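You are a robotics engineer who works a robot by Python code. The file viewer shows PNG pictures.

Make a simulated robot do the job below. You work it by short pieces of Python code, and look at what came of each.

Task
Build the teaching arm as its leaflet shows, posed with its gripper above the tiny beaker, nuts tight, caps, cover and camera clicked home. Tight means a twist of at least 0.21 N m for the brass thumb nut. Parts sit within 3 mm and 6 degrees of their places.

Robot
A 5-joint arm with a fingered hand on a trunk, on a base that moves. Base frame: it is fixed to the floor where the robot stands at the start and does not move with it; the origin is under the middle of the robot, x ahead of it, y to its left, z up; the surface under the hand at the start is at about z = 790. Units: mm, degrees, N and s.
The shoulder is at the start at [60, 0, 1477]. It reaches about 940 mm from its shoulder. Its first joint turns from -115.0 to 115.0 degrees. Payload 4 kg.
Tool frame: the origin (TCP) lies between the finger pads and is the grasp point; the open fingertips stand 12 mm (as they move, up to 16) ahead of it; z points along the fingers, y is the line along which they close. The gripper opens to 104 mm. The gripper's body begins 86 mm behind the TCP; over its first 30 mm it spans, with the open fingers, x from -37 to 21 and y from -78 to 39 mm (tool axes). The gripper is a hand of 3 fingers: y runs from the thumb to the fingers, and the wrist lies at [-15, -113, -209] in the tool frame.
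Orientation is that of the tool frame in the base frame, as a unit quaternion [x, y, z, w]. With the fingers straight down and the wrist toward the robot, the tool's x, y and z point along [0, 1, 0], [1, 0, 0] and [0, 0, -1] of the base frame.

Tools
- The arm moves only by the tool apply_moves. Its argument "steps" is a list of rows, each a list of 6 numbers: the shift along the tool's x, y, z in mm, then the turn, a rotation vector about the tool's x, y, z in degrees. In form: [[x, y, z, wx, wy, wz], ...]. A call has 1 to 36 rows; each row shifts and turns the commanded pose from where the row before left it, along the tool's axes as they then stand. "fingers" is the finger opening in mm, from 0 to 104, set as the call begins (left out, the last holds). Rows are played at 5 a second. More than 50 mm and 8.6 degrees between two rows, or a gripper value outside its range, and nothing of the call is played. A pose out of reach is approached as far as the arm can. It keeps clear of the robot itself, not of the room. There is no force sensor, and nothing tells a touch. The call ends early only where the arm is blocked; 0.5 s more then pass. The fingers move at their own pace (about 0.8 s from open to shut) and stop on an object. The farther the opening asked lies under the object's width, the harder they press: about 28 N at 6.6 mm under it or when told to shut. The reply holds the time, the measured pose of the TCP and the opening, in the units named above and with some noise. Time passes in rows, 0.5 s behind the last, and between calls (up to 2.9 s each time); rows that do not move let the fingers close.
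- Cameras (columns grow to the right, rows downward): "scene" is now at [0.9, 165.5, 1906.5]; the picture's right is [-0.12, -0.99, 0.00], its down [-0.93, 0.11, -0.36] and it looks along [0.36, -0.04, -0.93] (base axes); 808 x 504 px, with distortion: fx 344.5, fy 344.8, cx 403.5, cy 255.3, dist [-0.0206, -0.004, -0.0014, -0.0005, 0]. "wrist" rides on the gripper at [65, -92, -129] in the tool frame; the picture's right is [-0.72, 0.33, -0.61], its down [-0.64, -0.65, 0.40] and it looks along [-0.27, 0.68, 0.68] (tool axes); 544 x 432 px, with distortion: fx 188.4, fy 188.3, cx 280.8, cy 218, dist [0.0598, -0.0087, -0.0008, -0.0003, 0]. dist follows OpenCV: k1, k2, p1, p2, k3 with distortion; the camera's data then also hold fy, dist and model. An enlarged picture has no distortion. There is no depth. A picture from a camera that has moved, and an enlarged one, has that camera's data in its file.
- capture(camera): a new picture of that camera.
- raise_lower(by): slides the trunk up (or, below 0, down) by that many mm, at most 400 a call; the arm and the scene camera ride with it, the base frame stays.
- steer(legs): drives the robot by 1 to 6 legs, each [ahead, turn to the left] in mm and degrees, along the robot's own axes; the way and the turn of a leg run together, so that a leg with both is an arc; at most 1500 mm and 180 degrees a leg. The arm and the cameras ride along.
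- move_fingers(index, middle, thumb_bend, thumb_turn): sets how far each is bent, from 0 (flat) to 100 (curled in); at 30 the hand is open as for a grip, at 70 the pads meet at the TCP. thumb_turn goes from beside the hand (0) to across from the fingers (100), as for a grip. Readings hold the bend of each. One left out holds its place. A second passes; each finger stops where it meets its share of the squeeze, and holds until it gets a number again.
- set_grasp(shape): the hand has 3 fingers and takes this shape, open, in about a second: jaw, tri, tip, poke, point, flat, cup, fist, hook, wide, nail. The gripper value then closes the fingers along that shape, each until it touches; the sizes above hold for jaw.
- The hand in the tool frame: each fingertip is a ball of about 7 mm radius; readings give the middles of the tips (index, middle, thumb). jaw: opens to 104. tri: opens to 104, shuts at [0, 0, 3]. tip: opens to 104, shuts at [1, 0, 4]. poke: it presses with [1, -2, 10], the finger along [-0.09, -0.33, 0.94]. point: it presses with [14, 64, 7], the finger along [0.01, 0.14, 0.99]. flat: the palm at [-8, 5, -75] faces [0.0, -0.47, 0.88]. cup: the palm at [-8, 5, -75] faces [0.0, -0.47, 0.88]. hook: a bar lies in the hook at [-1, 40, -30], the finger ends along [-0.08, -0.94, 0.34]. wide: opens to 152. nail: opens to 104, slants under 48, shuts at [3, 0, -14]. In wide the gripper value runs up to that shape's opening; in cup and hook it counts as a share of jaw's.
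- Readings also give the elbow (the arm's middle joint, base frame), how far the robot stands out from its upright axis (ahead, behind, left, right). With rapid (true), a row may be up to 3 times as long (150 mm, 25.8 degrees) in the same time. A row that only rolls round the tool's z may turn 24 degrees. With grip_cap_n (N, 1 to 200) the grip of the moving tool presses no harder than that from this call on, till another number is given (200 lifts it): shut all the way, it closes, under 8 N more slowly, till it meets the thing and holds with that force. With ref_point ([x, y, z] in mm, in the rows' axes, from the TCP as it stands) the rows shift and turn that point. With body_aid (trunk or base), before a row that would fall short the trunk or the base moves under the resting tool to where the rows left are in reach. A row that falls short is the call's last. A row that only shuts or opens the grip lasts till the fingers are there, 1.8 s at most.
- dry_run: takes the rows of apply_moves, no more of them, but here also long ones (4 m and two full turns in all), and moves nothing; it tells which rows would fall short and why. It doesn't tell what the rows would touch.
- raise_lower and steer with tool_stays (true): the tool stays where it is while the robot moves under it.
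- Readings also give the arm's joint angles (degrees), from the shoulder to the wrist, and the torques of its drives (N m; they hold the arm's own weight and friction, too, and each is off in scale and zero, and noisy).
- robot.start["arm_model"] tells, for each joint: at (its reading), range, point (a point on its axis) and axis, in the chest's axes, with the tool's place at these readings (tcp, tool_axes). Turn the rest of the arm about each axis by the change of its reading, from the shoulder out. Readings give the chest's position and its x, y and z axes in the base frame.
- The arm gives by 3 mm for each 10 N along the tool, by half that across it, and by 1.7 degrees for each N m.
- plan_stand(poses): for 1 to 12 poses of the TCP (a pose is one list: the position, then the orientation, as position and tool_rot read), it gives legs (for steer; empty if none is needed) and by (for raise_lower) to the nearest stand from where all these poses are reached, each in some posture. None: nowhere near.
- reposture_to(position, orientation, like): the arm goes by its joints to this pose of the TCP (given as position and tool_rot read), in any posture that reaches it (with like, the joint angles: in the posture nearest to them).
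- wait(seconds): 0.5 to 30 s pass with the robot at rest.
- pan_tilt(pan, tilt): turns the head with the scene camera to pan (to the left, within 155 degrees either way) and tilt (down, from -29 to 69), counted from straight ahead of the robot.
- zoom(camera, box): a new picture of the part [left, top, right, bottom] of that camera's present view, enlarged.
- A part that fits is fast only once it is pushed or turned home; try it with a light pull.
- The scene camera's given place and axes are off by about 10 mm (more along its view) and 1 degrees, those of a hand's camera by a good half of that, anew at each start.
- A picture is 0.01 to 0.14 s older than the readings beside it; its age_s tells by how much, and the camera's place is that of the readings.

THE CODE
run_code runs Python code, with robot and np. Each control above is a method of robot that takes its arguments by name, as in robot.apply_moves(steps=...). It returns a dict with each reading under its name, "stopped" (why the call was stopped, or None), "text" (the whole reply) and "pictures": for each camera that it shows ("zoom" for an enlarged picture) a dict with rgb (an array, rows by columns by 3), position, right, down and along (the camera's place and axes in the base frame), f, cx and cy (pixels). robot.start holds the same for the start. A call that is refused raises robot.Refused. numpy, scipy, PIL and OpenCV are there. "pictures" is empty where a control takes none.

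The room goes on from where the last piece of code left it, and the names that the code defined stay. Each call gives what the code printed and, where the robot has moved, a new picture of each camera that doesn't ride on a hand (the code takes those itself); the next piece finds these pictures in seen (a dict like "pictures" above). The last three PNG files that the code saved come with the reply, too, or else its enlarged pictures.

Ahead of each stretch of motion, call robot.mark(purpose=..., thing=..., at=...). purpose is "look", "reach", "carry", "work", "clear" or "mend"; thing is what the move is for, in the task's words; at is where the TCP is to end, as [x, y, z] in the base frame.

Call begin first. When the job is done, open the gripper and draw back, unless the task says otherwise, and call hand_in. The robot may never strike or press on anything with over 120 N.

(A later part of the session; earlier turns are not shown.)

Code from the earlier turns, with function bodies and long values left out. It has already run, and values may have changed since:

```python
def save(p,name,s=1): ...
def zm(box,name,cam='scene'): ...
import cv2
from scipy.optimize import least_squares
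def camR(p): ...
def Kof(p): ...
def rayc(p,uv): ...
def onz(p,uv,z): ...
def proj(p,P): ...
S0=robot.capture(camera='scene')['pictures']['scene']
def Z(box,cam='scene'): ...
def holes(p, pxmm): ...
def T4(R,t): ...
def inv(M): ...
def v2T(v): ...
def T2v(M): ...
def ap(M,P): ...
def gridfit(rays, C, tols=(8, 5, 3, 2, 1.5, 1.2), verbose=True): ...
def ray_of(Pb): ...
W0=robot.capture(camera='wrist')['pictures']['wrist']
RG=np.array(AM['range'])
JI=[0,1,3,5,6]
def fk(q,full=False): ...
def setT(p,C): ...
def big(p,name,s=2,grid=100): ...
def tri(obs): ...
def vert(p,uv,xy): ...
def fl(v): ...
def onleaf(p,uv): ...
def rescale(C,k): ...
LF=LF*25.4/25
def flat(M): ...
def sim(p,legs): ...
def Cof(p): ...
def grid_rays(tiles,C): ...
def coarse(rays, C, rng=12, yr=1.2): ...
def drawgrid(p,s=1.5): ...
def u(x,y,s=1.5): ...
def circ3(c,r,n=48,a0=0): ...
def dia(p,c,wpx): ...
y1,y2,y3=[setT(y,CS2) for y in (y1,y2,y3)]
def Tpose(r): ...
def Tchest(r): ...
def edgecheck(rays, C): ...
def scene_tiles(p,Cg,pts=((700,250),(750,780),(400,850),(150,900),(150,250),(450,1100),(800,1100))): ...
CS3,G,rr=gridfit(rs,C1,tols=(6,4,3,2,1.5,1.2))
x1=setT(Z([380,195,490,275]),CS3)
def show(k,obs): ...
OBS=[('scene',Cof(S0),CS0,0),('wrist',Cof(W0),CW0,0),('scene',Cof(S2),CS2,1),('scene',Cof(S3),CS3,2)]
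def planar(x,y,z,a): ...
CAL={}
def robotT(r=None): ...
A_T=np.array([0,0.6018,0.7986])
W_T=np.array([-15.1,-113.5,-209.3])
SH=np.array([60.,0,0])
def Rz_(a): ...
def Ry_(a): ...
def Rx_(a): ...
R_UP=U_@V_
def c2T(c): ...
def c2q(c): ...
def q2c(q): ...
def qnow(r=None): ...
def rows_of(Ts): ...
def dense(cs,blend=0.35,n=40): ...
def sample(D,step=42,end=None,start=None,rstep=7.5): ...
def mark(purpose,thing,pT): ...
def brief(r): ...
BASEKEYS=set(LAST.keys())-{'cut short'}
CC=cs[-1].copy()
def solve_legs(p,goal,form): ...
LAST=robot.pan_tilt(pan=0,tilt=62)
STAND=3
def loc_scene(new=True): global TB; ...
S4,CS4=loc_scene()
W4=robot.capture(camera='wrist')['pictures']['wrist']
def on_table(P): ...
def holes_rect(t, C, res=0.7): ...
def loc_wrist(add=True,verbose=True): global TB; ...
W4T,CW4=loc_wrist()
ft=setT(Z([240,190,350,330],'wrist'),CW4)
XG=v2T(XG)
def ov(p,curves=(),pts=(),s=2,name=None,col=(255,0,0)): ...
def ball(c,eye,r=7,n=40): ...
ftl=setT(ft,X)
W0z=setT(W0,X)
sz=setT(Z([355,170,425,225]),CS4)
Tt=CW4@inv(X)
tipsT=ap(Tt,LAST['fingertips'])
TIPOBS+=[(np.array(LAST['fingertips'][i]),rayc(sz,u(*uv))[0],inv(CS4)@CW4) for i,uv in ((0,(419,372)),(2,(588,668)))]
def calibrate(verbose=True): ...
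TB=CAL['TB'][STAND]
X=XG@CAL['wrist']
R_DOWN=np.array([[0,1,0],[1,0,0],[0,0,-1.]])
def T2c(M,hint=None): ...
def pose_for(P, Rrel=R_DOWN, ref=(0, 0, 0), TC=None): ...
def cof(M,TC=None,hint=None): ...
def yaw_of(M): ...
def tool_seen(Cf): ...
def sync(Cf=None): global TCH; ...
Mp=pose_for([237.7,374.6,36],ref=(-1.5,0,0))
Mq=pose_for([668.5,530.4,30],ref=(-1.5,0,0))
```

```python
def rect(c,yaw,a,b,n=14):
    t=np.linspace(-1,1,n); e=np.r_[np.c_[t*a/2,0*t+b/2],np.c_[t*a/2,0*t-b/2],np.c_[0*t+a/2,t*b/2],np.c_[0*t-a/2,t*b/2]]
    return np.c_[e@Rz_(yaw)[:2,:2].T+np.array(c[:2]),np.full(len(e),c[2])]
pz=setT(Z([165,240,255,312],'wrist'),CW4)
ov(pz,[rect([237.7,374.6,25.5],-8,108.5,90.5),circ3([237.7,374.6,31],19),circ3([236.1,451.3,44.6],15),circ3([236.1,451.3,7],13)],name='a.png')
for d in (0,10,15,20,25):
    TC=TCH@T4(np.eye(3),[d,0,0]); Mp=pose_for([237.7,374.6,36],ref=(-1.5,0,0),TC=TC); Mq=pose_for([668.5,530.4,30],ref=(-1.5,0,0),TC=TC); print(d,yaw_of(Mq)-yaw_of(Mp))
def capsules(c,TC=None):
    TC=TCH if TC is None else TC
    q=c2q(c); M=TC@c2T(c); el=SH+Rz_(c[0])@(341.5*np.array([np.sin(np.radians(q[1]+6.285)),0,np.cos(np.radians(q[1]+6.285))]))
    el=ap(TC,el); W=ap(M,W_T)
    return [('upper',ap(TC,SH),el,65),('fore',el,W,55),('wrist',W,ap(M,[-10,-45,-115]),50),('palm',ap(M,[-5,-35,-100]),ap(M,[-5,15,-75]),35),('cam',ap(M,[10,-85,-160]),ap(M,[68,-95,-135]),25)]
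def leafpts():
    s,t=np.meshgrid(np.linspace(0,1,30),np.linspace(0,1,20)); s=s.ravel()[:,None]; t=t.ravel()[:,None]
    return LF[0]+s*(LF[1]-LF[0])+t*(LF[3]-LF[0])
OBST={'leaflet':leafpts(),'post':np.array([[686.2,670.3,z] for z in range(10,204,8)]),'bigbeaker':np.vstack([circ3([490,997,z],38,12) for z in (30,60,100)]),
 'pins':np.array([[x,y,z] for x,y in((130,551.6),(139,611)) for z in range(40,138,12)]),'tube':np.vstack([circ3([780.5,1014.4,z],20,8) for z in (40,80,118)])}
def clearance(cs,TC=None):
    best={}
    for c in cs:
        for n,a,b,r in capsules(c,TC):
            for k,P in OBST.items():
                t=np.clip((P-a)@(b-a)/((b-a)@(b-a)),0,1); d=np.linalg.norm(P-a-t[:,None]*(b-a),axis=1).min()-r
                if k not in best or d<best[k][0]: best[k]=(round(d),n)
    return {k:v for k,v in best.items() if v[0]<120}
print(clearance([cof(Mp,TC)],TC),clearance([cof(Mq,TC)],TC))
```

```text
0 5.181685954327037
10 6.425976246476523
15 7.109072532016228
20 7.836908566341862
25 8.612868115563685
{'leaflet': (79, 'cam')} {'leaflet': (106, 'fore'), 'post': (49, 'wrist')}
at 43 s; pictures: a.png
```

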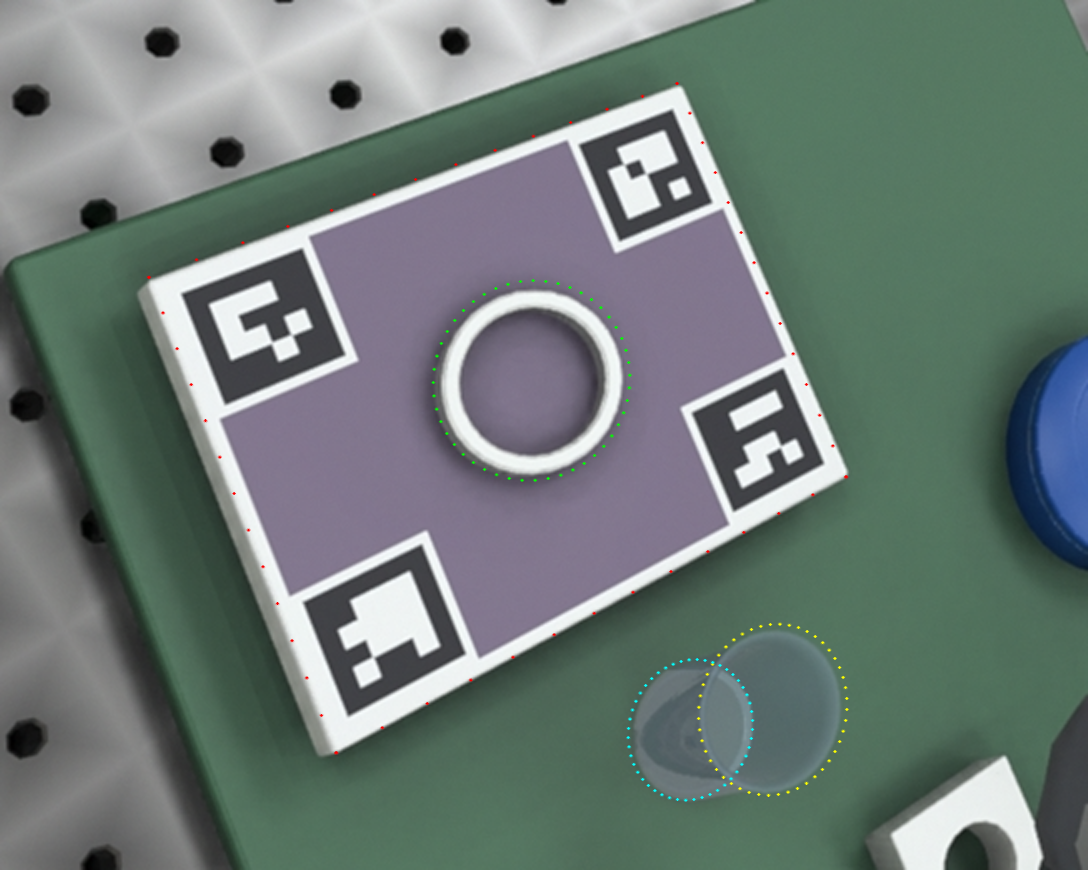

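```python
def tq(r=None): return np.array((r or LAST)['joint torques'])[JI]
def play(cs,fingers=None,hold=0,quiet=False,**kw):
    global LAST,CC
    rows=rows_of([c2T(c) for c in cs])+[[0.]*6]*hold
    qs=np.array([c2q(c) for c in cs]); assert np.isfinite(qs).all() and (qs>RG[JI,0]+.5).all() and (qs<RG[JI,1]-.5).all(), ('limits',qs.min(0),qs.max(0))
    for i in range(0,len(rows),36):
        a=dict(kw)
        if fingers is not None and i==0: a['fingers']=float(fingers)
        LAST=robot.apply_moves(steps=rows[i:i+36],**a)
        extra={k:LAST[k] for k in LAST if k not in BASEKEYS and not k.startswith('joints allow')}
        if LAST['stopped'] or extra: print('!!',LAST['stopped'],extra); 
        if LAST['stopped']: CC=q2c(qnow()); print(LAST['text']); raise RuntimeError('stopped')
    CC=np.array(cs[-1],float)
    if not quiet: print('t',LAST['clock'],'rows',len(rows),'gap',LAST['finger_gap'],'dq',qnow()-c2q(CC),'tq',tq(),'tips',LAST['fingertips'])
def asc(w,prev): return cof(w,hint=prev) if np.ndim(w)==2 else np.array(w,float)
def plan(way,step=42,end=None,start=None,blend=0.45):
    cs=[CC]
    for w in way: cs.append(asc(w,cs[-1]))
    return sample(dense(cs,blend),step,end,start)
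def go(way,fingers=None,step=42,end=None,start=None,blend=0.45,hold=0,check=True,quiet=False,**kw):
    cs=plan(way,step,end,start,blend)
    if check:
        cl=clearance(cs); 
        if not quiet: print('clear',cl)
        assert all(v[0]>8 for v in cl.values()),cl
    play(cs,fingers,hold,quiet,**kw)
def up(M,dz): N=M.copy(); N[2,3]+=dz; return N
def now(): return TCH@c2T(CC)
def look(add=True):
    global TB,X
    p,Cf=loc_wrist(add)
    if add: calibrate(False); TB=CAL['TB'][STAND]
    sync(Cf); return p,Cf
def drive(legs):
    global LAST,STAND
    LAST=robot.steer(legs=[[float(a),float(b)] for a,b in legs]); STAND+=1
    print('t',LAST['clock'],LAST['stopped'],{k:LAST[k] for k in LAST if k not in BASEKEYS},robotT()); sync()
mark('reach','marker plate',[237.7,374.6,36])
drive([[21,0]])
S5,CS5=loc_scene(); OBS.append(('scene',Cof(S5),CS5,STAND))
W5,CW5=look(); print(robotT())
Mp=pose_for([237.7,374.6,37],ref=(-1.5,0,0)); Mq=pose_for([668.5,530.4,30],ref=(-1.5,0,0)); print(yaw_of(Mq)-yaw_of(Mp))
go([up(Mp,150),up(Mp,22)],fingers=50)
W6,CW6=look(); save(W6,'a.png',2); print(tool_seen(CW6)[:3,3],Mp[:3,3])
```

```text
t 44.6 None {} [ 856.39  620.51 -179.71]
grid 546 of 1144 rms mm 0.26
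shift [-2.   -0.51] score 1.04 {'near': (30, 0), 'far': (5, 0), 'right': (15, 0), 'left': (28, 0)}
grid 332 of 361 rms mm 0.21
shift [-1.91  0.03] score 1.83 cam moved by [-0.96  0.3   0.26] [-0.04  0.07 -0.04] span [0. 0.] [ 355.6 1016. ]
sync shift [ 0.01 -0.62  0.59] rot [0.1  0.09 0.06]
[ 855.24  620.73 -179.72]
7.709340447747536
clear {'leaflet': (91, 'cam')}
t 46.9 rows 9 gap 49.6 dq [ 0.08  0.33 -0.43  0.4  -0.2 ] tq [  0.16 -14.89  -3.68  -0.74   0.03] tips [[5.9, 32.1, 4.1], [-10.6, 32.0, 4.1], [-0.6, -33.3, 2.6]]
grid 166 of 181 rms mm 0.21
shift [-0.42 -1.47] score 1.83 cam moved by [ 0.4  -0.9   0.64] [0.01 0.02 0.  ] span [ 0. -0.] [355.6 406.4]
sync shift [ 0.9  -0.11 -2.9 ] rot [ 0.3  -0.14  0.17]
[236.81 374.24  57.48] [238.27 373.21  37.  ]
at 47 s; pictures: scene, a.png
```

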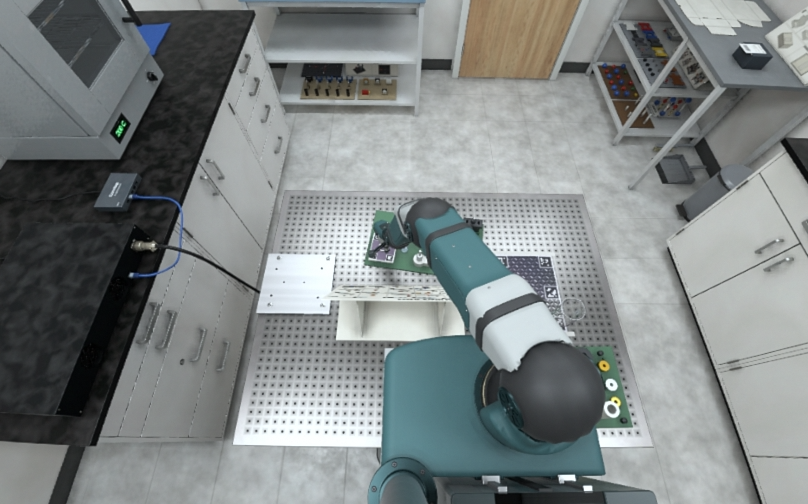

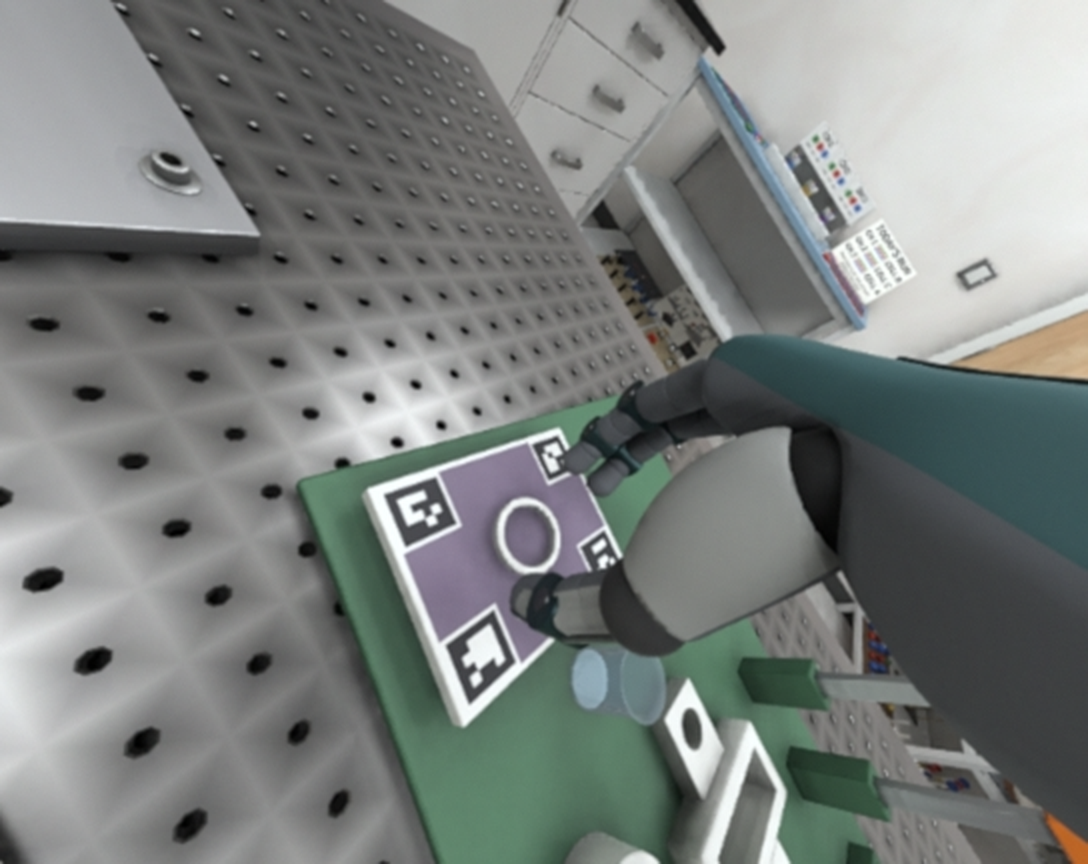

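```python
def wz(Cf,P=None,w=91):
    p=setT(W0,Cf); c=proj(p,P) if P is not None else np.array([279,255.]); h=w*0.79
    x0=np.clip(c[0]-w/2,0,544-w); y0=np.clip(c[1]-h/2,0,432-h)
    return setT(Z([x0,y0,x0+w,y0+h],'wrist'),Cf)
def sz_(Cs,P,w=100):
    p=setT(S0,Cs); c=proj(p,P); h=w*0.623
    x0=np.clip(c[0]-w/2,0,808-w); y0=np.clip(c[1]-h/2,0,504-h)
    return setT(Z([x0,y0,x0+w,y0+h]),Cs)
def tipsT(Cf): return ap(tool_seen(Cf),LAST['fingertips'])
p=wz(CW6,[237.7,374.6,40],130)
ov(p,[circ3([237.7,374.6,31],17.4),circ3([237.7,374.6,25.5],17.4),circ3([237.7,374.6,25.5],14),rect([237.7,374.6,25.3],-8,108,90)]+[ball(c,CW6[:3,3]) for c in tipsT(CW6)],name='a.png')
S6,CS6=loc_scene(); s=sz_(CS6,[237.7,374.6,50],60); ov(s,[ball(c,CS6[:3,3]) for c in tipsT(CW6)],s=1.5,name='b.png')
```

```text
grid 754 of 1360 rms mm 0.24
shift [-0.4  -0.42] score 1.17 {'near': (57, 0), 'far': (5, 1), 'right': (15, 0), 'left': (28, 0)}
at 47 s; pictures: a.png, b.png
```

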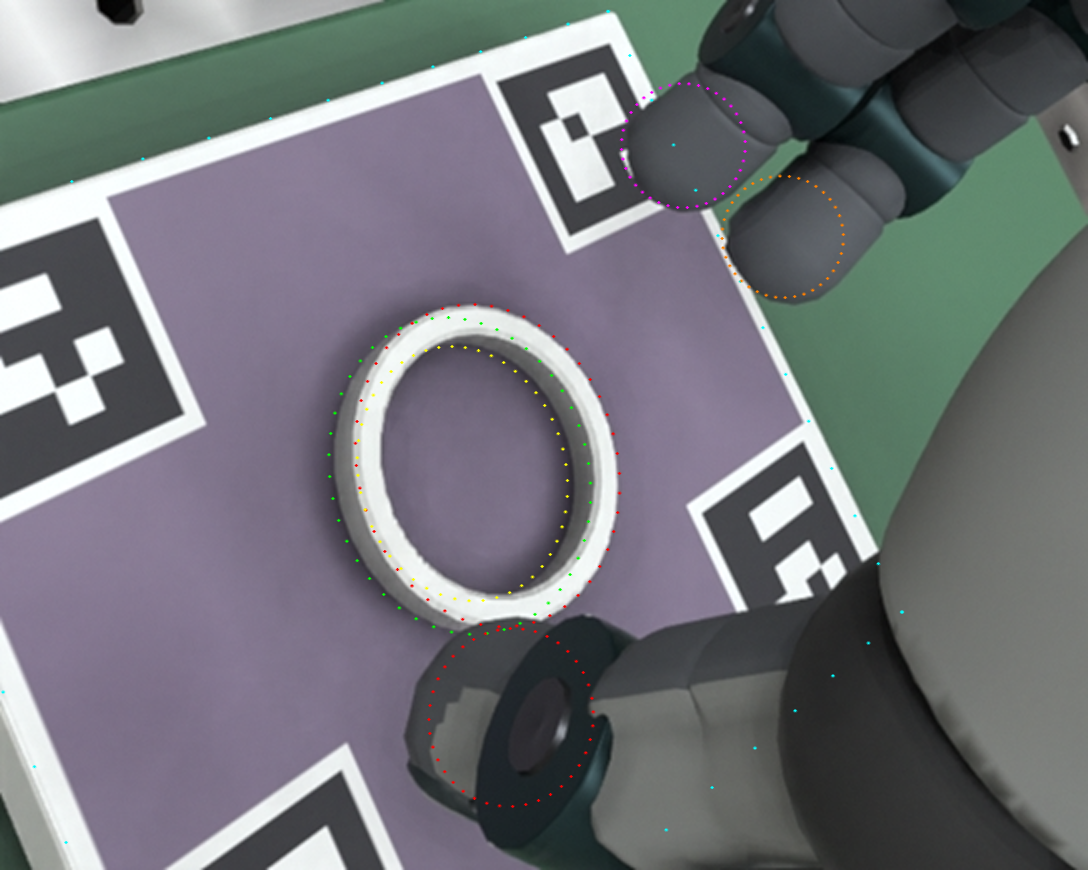

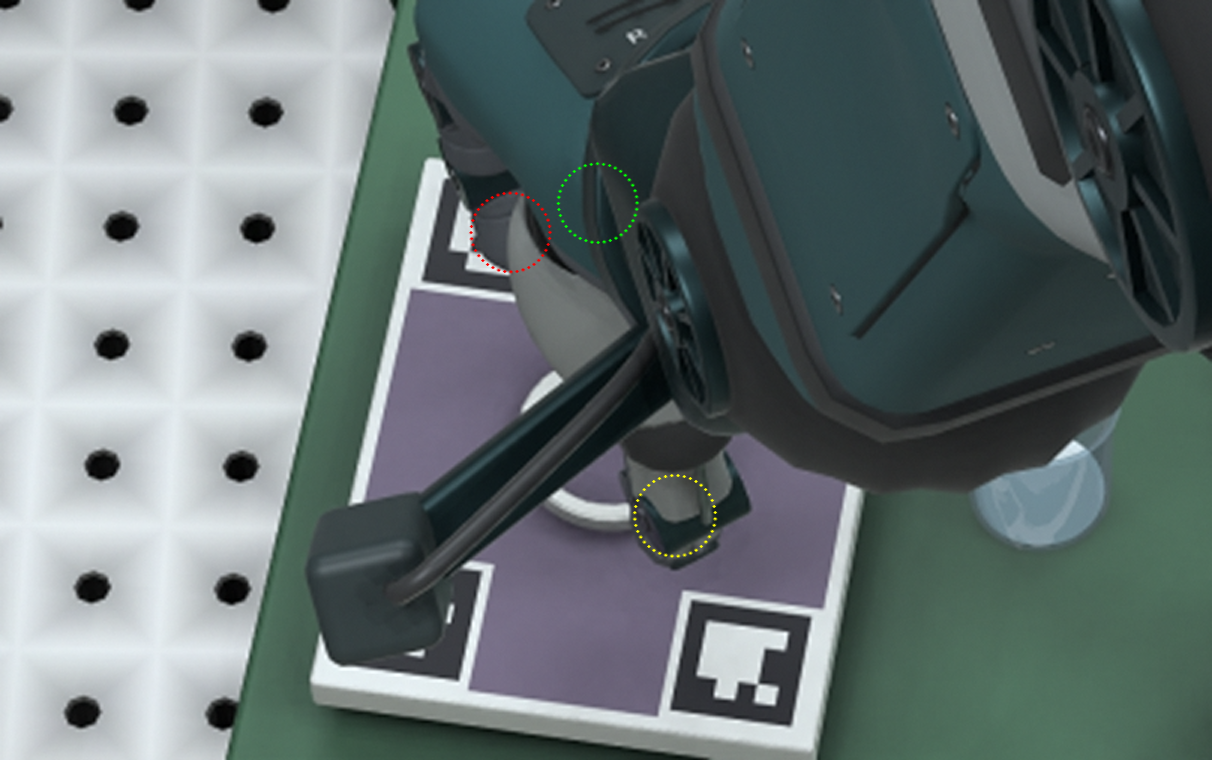

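```python
Mp=pose_for([237.7,374.6,38],ref=(-1.5,0,0))
go([Mp],fingers=45,step=12,end=3); t0=tq()
W7,CW7=look(); print(tool_seen(CW7)[:3,3])
Mp=pose_for([237.7,374.6,35.8],ref=(-1.5,0,0))
go([Mp],step=3,end=2,check=False); print(tq()-t0)
W8,CW8=loc_wrist(False); print(tool_seen(CW8)[:3,3],Mp[:3,3])
p=wz(CW8,[237.7,374.6,32],130); ov(p,[ball(c,CW8[:3,3]) for c in tipsT(CW8)],name='a.png')
```

```text
clear {'leaflet': (80, 'cam')}
t 47.7 rows 3 gap 44.8 dq [ 0.02  0.26 -0.41  0.35  0.  ] tq [ -0.39 -14.87  -3.61  -0.82   0.11] tips [[6.3, 28.4, 4.0], [-10.3, 30.5, 4.1], [0.0, -31.2, 2.6]]
grid 148 of 165 rms mm 0.20
shift [ 0.53 -0.31] score 1.85 cam moved by [ 0.33 -0.21  0.05] [-0.05 -0.05  0.  ] span [ 0.  25.4] [355.6 406.4]
sync shift [ 0.73 -1.24 -1.89] rot [ 0.16 -0.14  0.09]
[238.22 371.99  38.89]
t 48.3 rows 2 gap 45.0 dq [ 0.02  0.09 -0.26  0.27 -0.1 ] tq [  1.04 -12.98  -3.27  -0.41  -0.08] tips [[6.3, 28.4, 4.0], [-10.3, 30.5, 4.1], [0.0, -31.2, 2.6]]
[ 1.43  1.89  0.34  0.41 -0.19]
grid 143 of 159 rms mm 0.19
shift [-0.17 -0.5 ] score 1.85 cam moved by [-0.78 -0.68 -0.72] [-0.07  0.02  0.01] span [ 0.  25.4] [355.6 406.4]
[237.26 372.82  37.23] [238.27 373.21  35.8 ]
at 48 s; pictures: scene, a.png
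```

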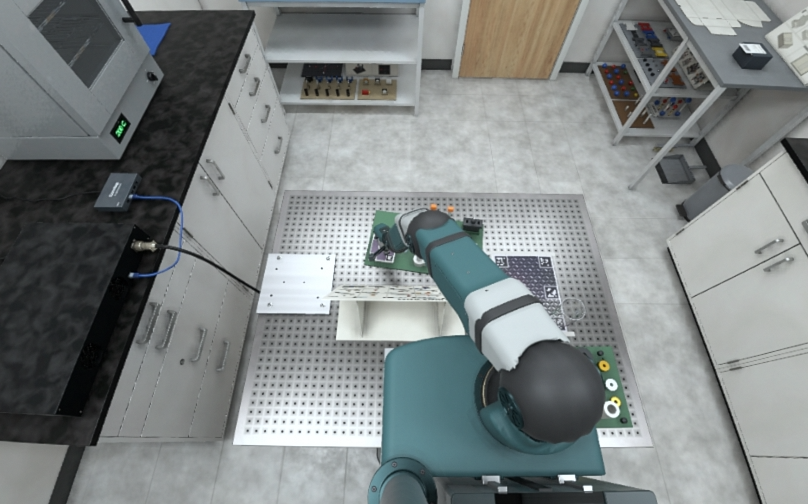

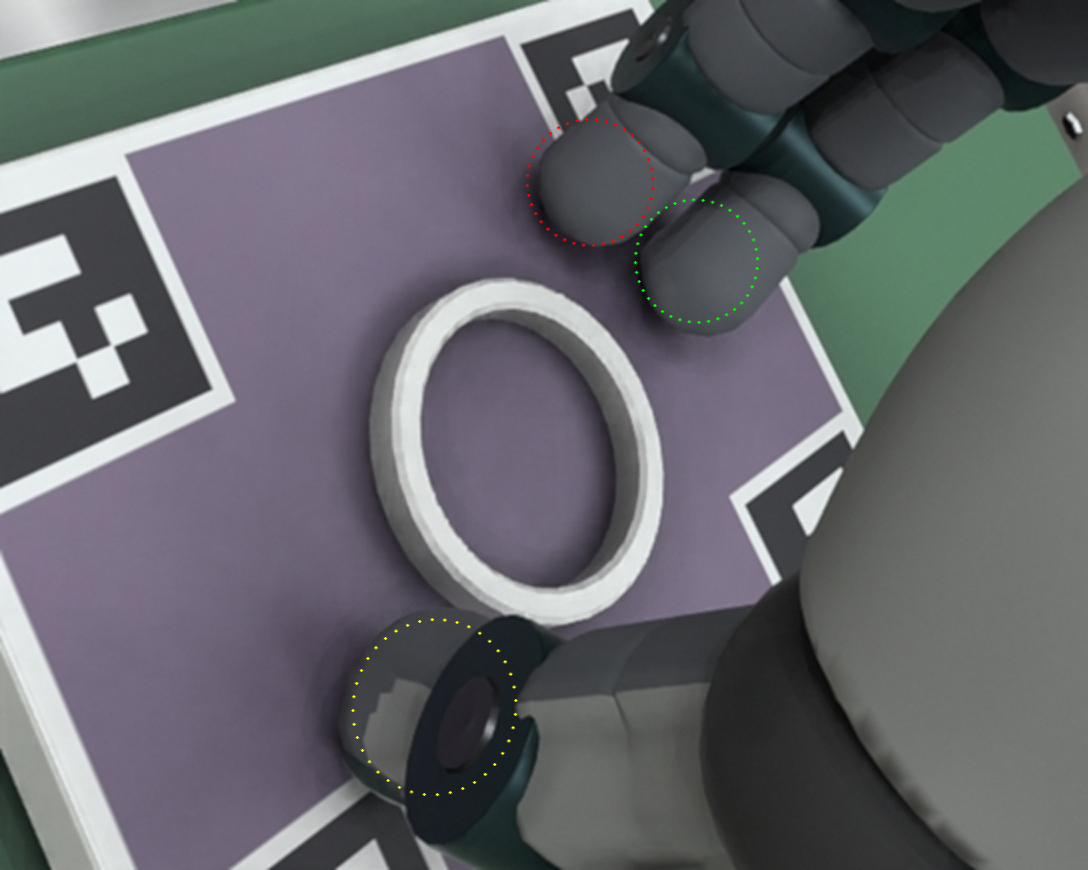

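```python
def grip(f=0,cap=None,hold=1):
    kw={} if cap is None else {'grip_cap_n':float(cap)}
    play([CC],fingers=f,hold=hold,**kw)
grip(0,10)
W9,CW9=loc_wrist(False); p=wz(CW9,[237.7,374.6,32],130); ov(p,[ball(c,CW9[:3,3]) for c in tipsT(CW9)],name='a.png')
mark('carry','marker plate',[668.5,530.4,32])
go([up(now(),25)],step=10,start=4,end=6,check=False)
W10,CW10=look(); p=wz(CW10,None,180); save(p,'b.png',2); print(tool_seen(CW10)[:3,3])
```

```text
t 49.0 rows 1 gap 33.8 dq [ 0.02 -0.01 -0.26  0.27 -0.1 ] tq [ -0.02 -13.18  -2.91  -0.26   0.01] tips [[5.8, 22.8, 3.2], [-11.6, 21.2, 3.9], [-0.4, -26.1, 2.4]]
grid 143 of 158 rms mm 0.20
shift [-0.17 -0.6 ] score 1.86 cam moved by [-0.71 -0.66 -0.77] [-0.08  0.04  0.02] span [ 0.  25.4] [355.6 406.4]
t 50.3 rows 4 gap 11.5 dq [ 0.02  0.12 -0.21  0.1  -0.1 ] tq [ -0.1  -14.11  -3.78  -0.61   0.06] tips [[6.5, 11.1, 4.3], [-11.2, 11.5, 3.8], [-0.2, -14.0, 2.9]]
grid 170 of 183 rms mm 0.19
shift [-0.21 -1.4 ] score 1.85 cam moved by [-0.33 -0.94 -0.88] [-0.18  0.04  0.03] span [ 0. -0.] [355.6 406.4]
sync shift [ 0.64 -0.38 -1.55] rot [0.18 0.   0.11]
[238.05 373.75  60.96]
at 51 s; pictures: scene, a.png, b.png
```

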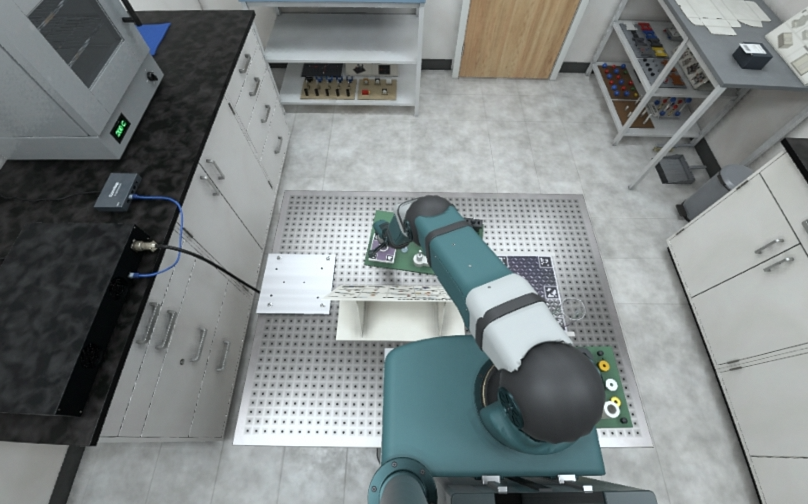

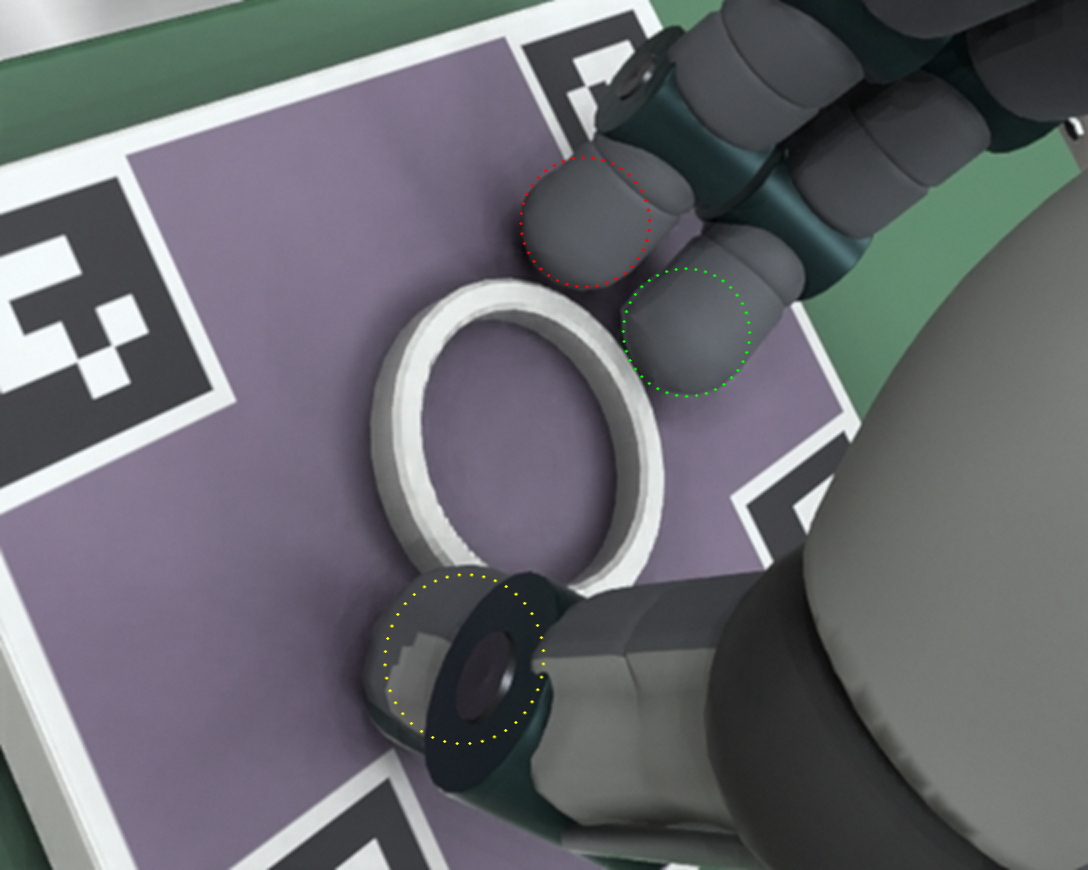

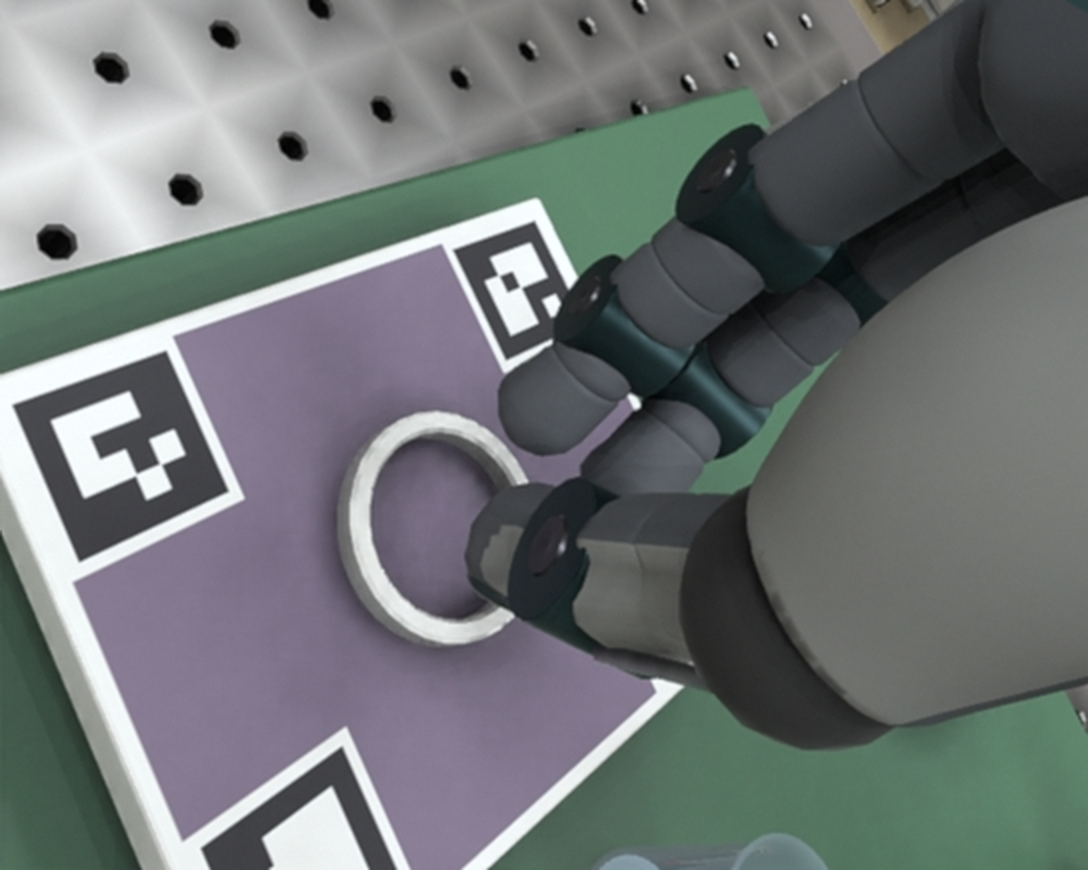

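```python
p=wz(CW10,[237.7,374.6,26],200); ov(p,[circ3([237.7,374.6,30.7],17.3),rect([237.7,374.6,25.7],-8,108,90)],name='a.png')
mark('mend','marker plate',[237.7,374.6,36.5])
Mp=pose_for([237.7,374.6,36.3],ref=(-1.5,-1,0))
go([Mp],fingers=42,step=8,start=3,end=3,check=False,hold=0)
W8,CW8=loc_wrist(False); print(tool_seen(CW8)[:3,3],Mp[:3,3])
grip(0,15,hold=7)
W9,CW9=loc_wrist(False); p=wz(CW9,[237.7,374.6,32],130); ov(p,[ball(c,CW9[:3,3]) for c in tipsT(CW9)],name='b.png');print(tool_seen(CW9)[:3,3],LAST['bend'])
```

```text
t 51.9 rows 5 gap 40.0 dq [ 0.07 -0.07 -0.08  0.15 -0.1 ] tq [ -0.82 -13.62  -3.04  -0.52   0.1 ] tips [[6.8, 26.4, 4.0], [-10.9, 27.8, 3.1], [-0.3, -29.7, 2.4]]
grid 143 of 157 rms mm 0.21
shift [1.49 0.72] score 1.87 cam moved by [ 0.4  -0.1  -1.09] [0.05 0.07 0.06] span [ 0.  25.4] [355.6 406.4]
[236.89 372.85  37.72] [237.35 372.83  36.3 ]
t 54.0 rows 7 gap 18.3 dq [ 0.07 -0.37  0.42 -0.15  0.  ] tq [ -0.65 -11.29  -1.32   0.3   -0.05] tips [[6.1, 10.7, 4.0], [-10.7, 13.2, 2.3], [0.7, -19.9, 2.4]]
grid 146 of 157 rms mm 0.25
shift [1.81 0.72] score 1.84 cam moved by [ 1.13  0.57 -0.59] [-0.03  0.01  0.05] span [ 0.  25.4] [355.6 406.4]
[236.55 372.72  39.78] [67.0, 66.0, 59.0, 100.0]
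at 54 s; pictures: scene, a.png, b.png
```

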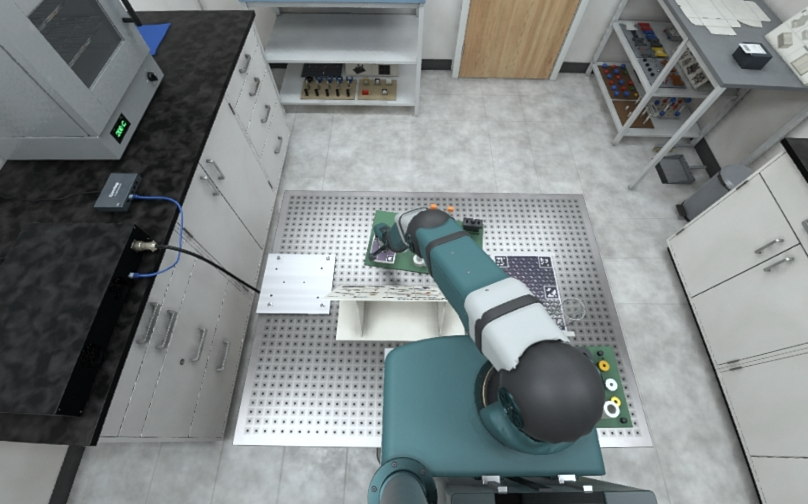

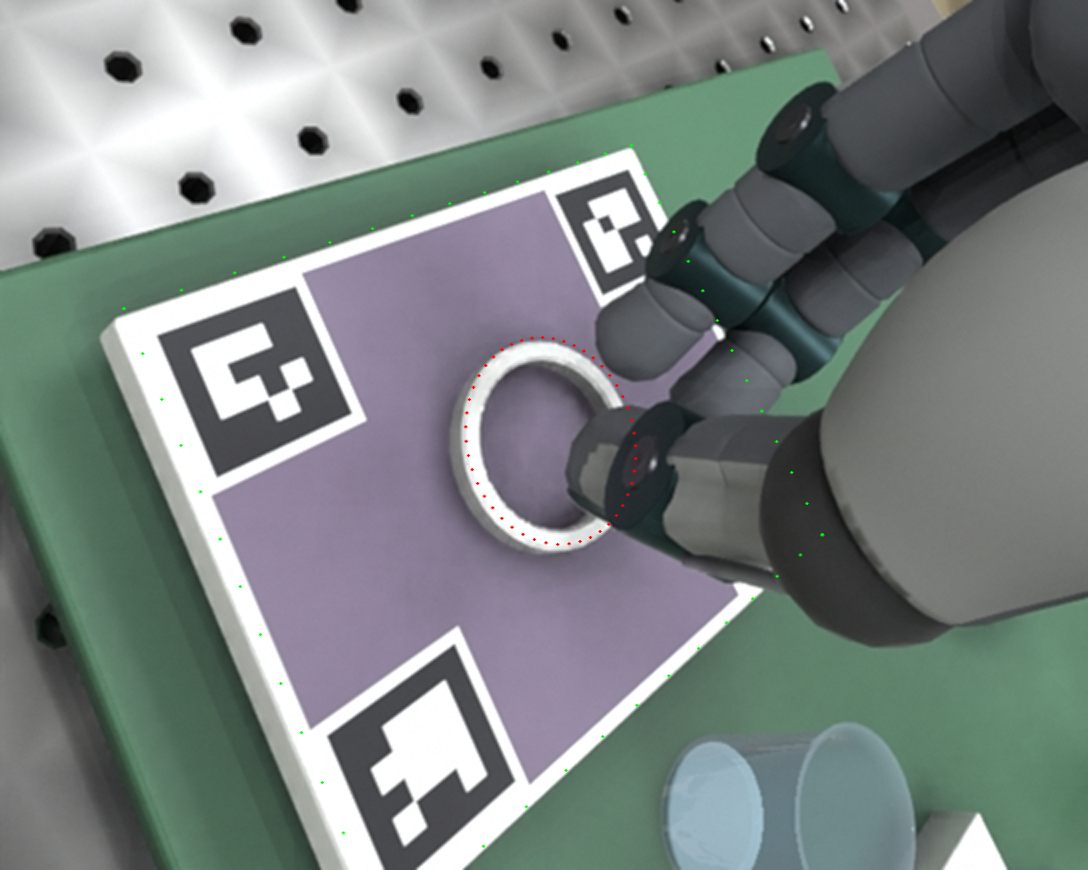

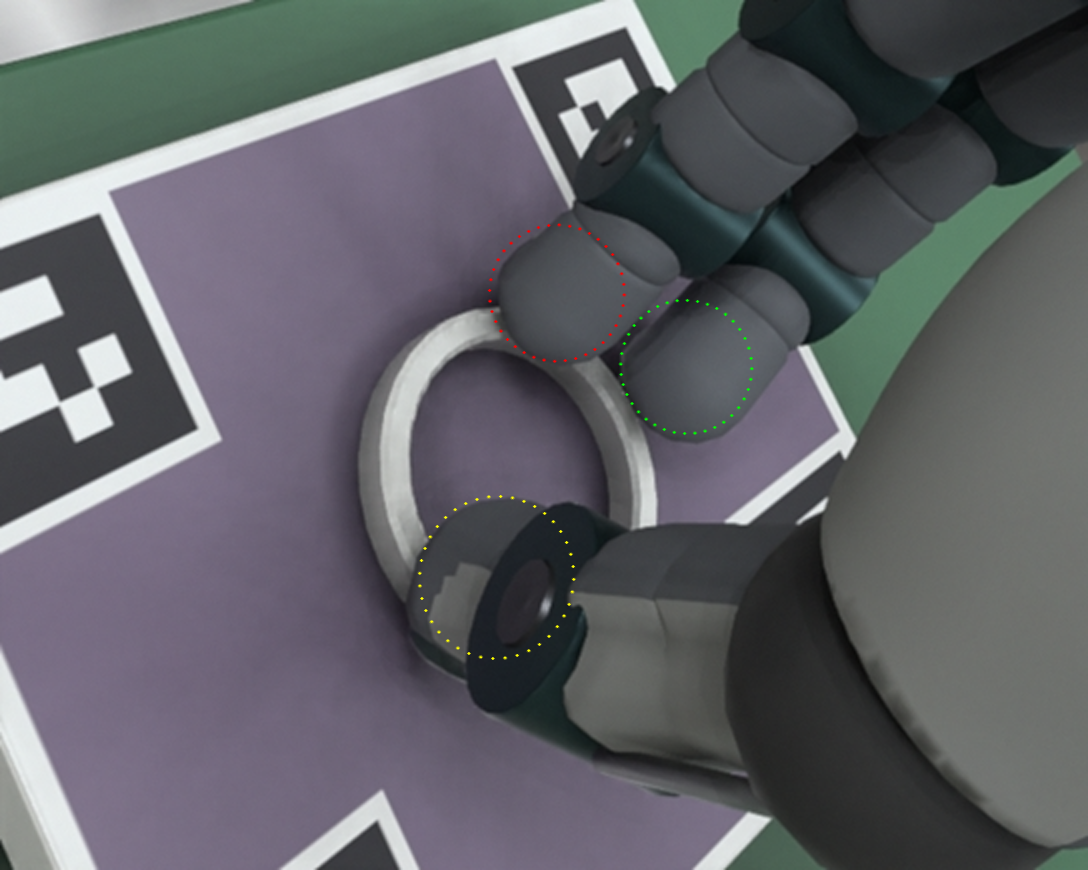

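```python
def shape(s):
    global LAST
    LAST=robot.set_grasp(shape=s); print(s,'t',LAST['clock'],'gap',LAST['finger_gap'],'tips',LAST['fingertips'])
mark('mend','marker plate',[237.7,374.6,52])
go([up(now(),16)],fingers=50,step=10,start=8,end=6,check=False)
shape('nail')
grip(42,5,hold=1)
W8,CW8=look(); p=wz(CW8,None,150); ov(p,[circ3([237.7,374.6,30.7],17.3),rect([237.7,374.6,25.7],-8,108,90)]+[ball(c,CW8[:3,3]) for c in tipsT(CW8)],name='a.png');print(tool_seen(CW8)[:3,3],LAST['bend'])
s=sz_(CS6,[237.7,374.6,50],60); ov(s,[ball(c,CS6[:3,3]) for c in tipsT(CW8)],s=1.5,name='b.png')
```

```text
t 54.9 rows 2 gap 46.8 dq [ 0.07 -0.07  0.15 -0.17 -0.1 ] tq [ -0.23 -13.95  -3.94  -0.61   0.08] tips [[5.7, 30.7, 4.4], [-11.2, 32.0, 4.4], [-0.5, -33.0, 3.0]]
nail t 55.8 gap 98.7 tips [[-0.4, 59.3, 1.7], [-9.0, -4.3, -42.0], [0.1, -58.6, 1.7]]
t 57.2 rows 1 gap 42.8 dq [ 0.07  0.03  0.15 -0.07 -0.1 ] tq [ -0.11 -14.36  -3.66  -0.71   0.06] tips [[1.7, 29.0, -14.8], [-8.9, -3.6, -47.8], [0.9, -28.5, -15.0]]
grid 168 of 183 rms mm 0.22
shift [0.43 0.15] score 1.86 cam moved by [0.63 0.08 0.36] [0.12 0.05 0.09] span [ 0. -0.] [355.6 431.8]
sync shift [ 1.41  0.21 -1.33] rot [0.15 0.03 0.06]
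[238.06 373.33  52.51] [63.0, 93.0, 42.0, 100.0]
at 57 s; pictures: scene, a.png, b.png
```

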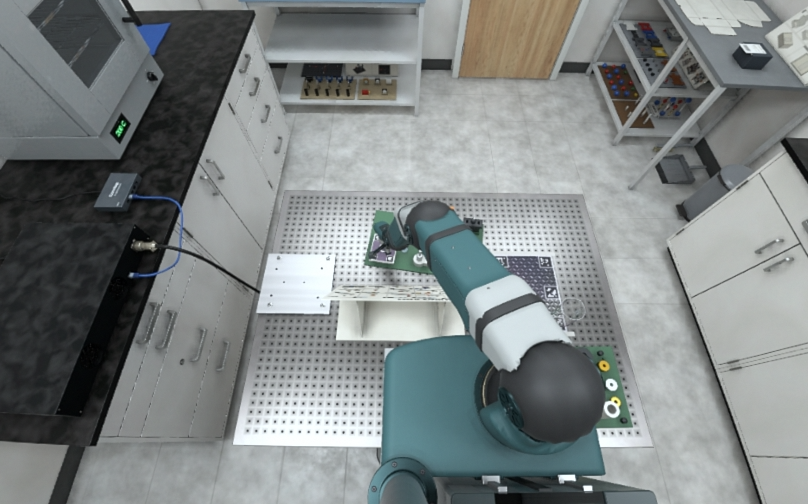

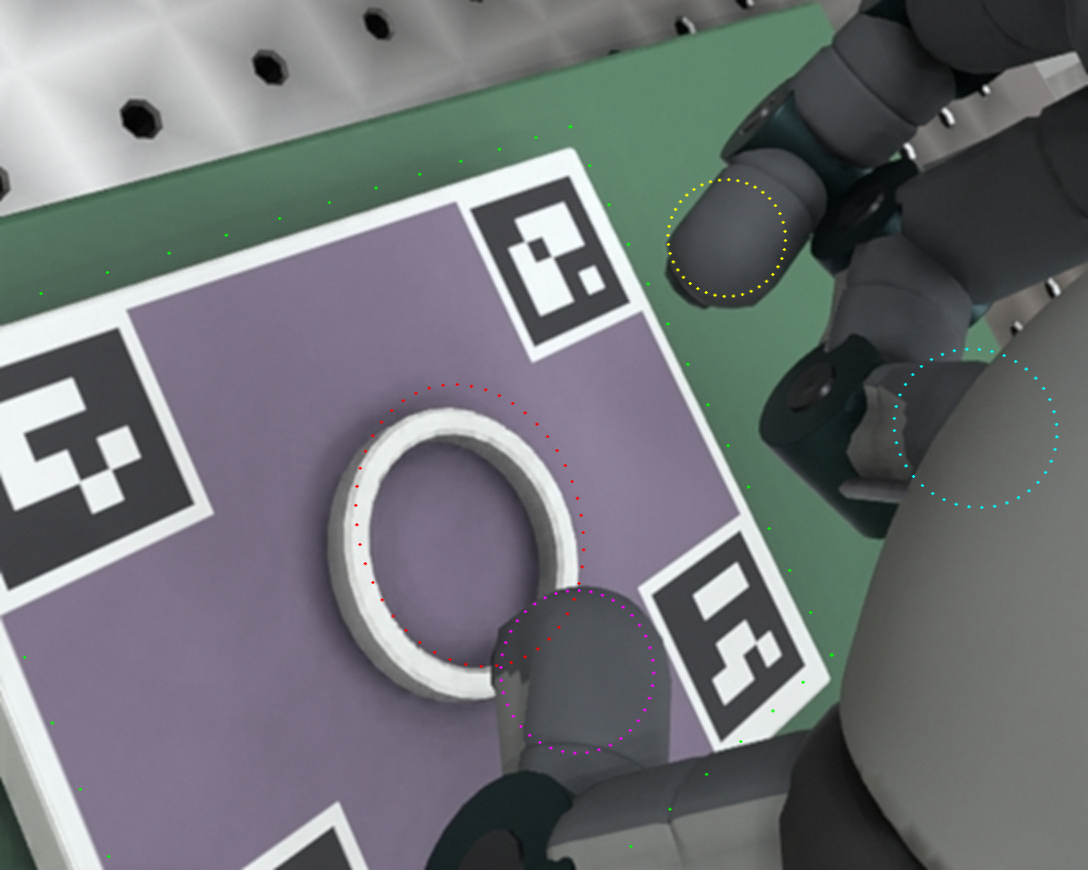

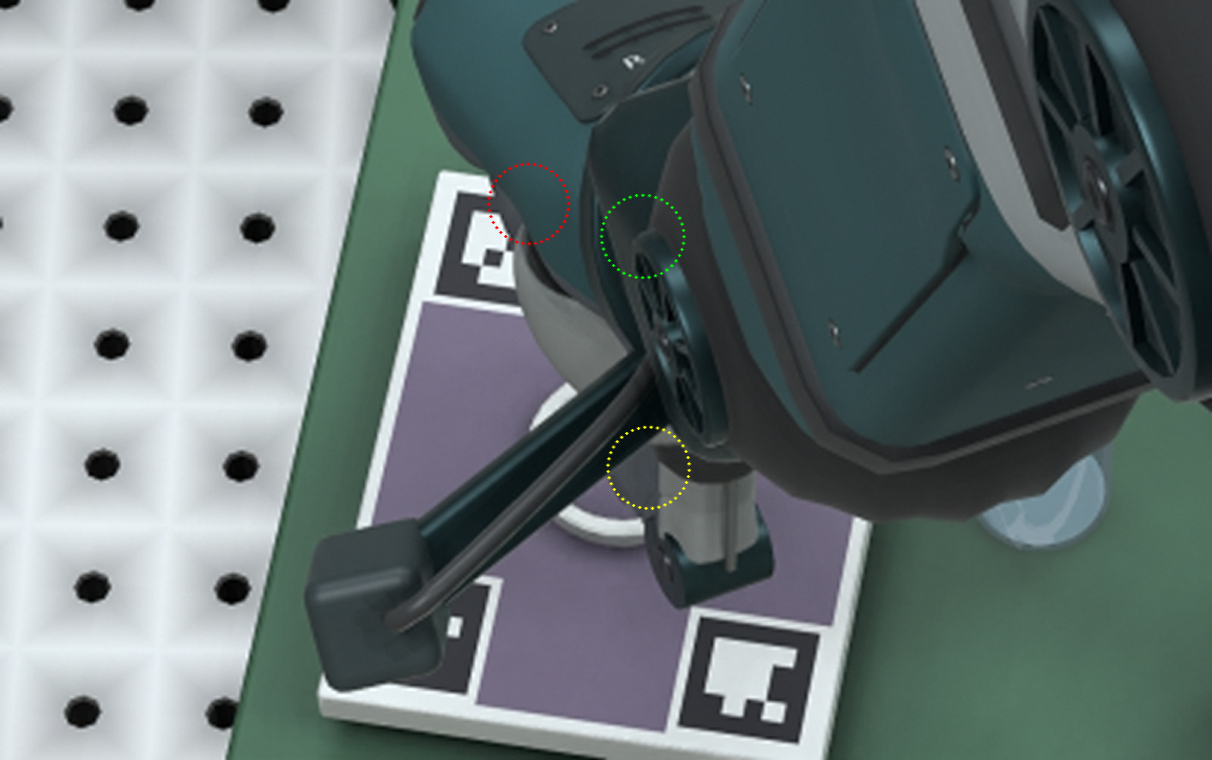

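```python
def edgefit(pics,model,x0,free=None,radii=(10,6,3,2),thr=6,prior=None,verbose=True):
    # model(x) -> list of polylines (n x 3); their images are pulled onto the strongest edges nearby
    x=np.array(x0,float); free=list(range(len(x))) if free is None else list(free)
    ims=[cv2.GaussianBlur(p['rgb'].astype(np.float32),(0,0),0.9) for p in pics]
    mod=lambda x,p: model(x,p) if model.__code__.co_argcount>1 else model(x)
    for R in radii:
        data=[]
        for p,im in zip(pics,ims):
            cv=mod(x,p); U=[proj(p,c) for c in cv]; Tn=np.vstack([np.gradient(q,axis=0) for q in U]); U=np.vstack(U)
            N=np.c_[-Tn[:,1],Tn[:,0]]; N/=np.linalg.norm(N,axis=1)[:,None]+1e-9
            s=np.arange(-R-1,R+1.01,0.25); G=U[:,None,:]+s[None,:,None]*N[:,None,:]
            v=cv2.remap(im,G[...,0].astype(np.float32),G[...,1].astype(np.float32),cv2.INTER_CUBIC,borderMode=cv2.BORDER_REPLICATE)
            g=np.linalg.norm(v[:,4:]-v[:,:-4],axis=2); s=s[2:-2]; gw=g*np.exp(-(s/(1.5*R))**2)
            k=gw.argmax(1); i=np.arange(len(k)); ok=(g[i,k]>thr)&(k>0)&(k<len(s)-1)&(U[:,0]>2)&(U[:,1]>2)&(U[:,0]<im.shape[1]-3)&(U[:,1]<im.shape[0]-3)
            if 'mask' in p: ok&=~p['mask'][np.clip(U[:,1],0,im.shape[0]-1).astype(int),np.clip(U[:,0],0,im.shape[1]-1).astype(int)]
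            data.append((U+s[k][:,None]*N,N,ok))
        def f(y):
            xx=x.copy(); xx[free]=y; out=[]
            for p,(E,N,ok) in zip(pics,data): out.append((((proj(p,np.vstack(mod(xx,p)))-E)*N).sum(1))[ok])
            if prior is not None: out.append(((xx-np.array(x0))/np.array(prior))[free])
            return np.concatenate(out)
        sol=least_squares(f,x[free],loss='cauchy',f_scale=max(0.5,R/5)); x[free]=sol.x
    r=sol.fun; J=sol.jac; 
    try: sd=np.sqrt(np.diag(np.linalg.inv(J.T@J)))*0.5
    except Exception: sd=None
    if verbose: print('fit',x,'inl',int((abs(r)<1).sum()),'/',sum(len(d[2]) for d in data),'sd',sd)
    return x
def poly(P,n=10,m=0.12):
    P=np.array(P,float); return [P[i]+(P[(i+1)%len(P)]-P[i])*np.linspace(m,1-m,n)[:,None] for i in range(len(P))]
def box(c,a,b): return [(c[0]-a/2,c[1]-b/2,c[2]),(c[0]+a/2,c[1]-b/2,c[2]),(c[0]+a/2,c[1]+b/2,c[2]),(c[0]-a/2,c[1]+b/2,c[2])]
def place(x,curves):
    R=Rz_(x[3])@(Rx_(x[4])@Ry_(x[5]) if len(x)>5 else np.eye(3)); return [np.array(c)@R.T+x[:3] for c in curves]
def plate_curves(a=40.4,b=31.4,m=22):
    cv=[]
    for sx in (-1,1):
        for sy in (-1,1): cv+=poly(box((sx*a,sy*b,0),m,m),6)
    return cv
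x1r=setT(x1,CS3)
xp=edgefit([pz,x1,y2],lambda x:place(x[:4],plate_curves(*x[4:7])),[237.7,374.6,25.7,-8,40.4,31.4,22],radii=(6,4,2,2))
ov(pz,place(xp[:4],plate_curves(*xp[4:7])),name='a.png')
PLC=plate_curves(*xp[4:7]); PLZ=xp[2]
pp=wz(CW8,[240,376,26],230)
xq=edgefit([pp],lambda x:place(x,PLC),[241.5,376.5,PLZ,-8],free=[0,1,3],radii=(8,5,3,2))
ov(pp,place(xq,PLC)+[circ3([xq[0],xq[1],30.7],17.3)],name='b.png')
```

```text
fit [237.71 374.81  26.23  -8.02  39.6   29.71  21.74] inl 288 / 288 sd [0.05 0.04 0.08 0.04 0.03 0.03 0.05]
fit [240.85 376.47  26.23  -8.61] inl 96 / 96 sd [0.04 0.04 0.05]
at 57 s; pictures: a.png, b.png
```

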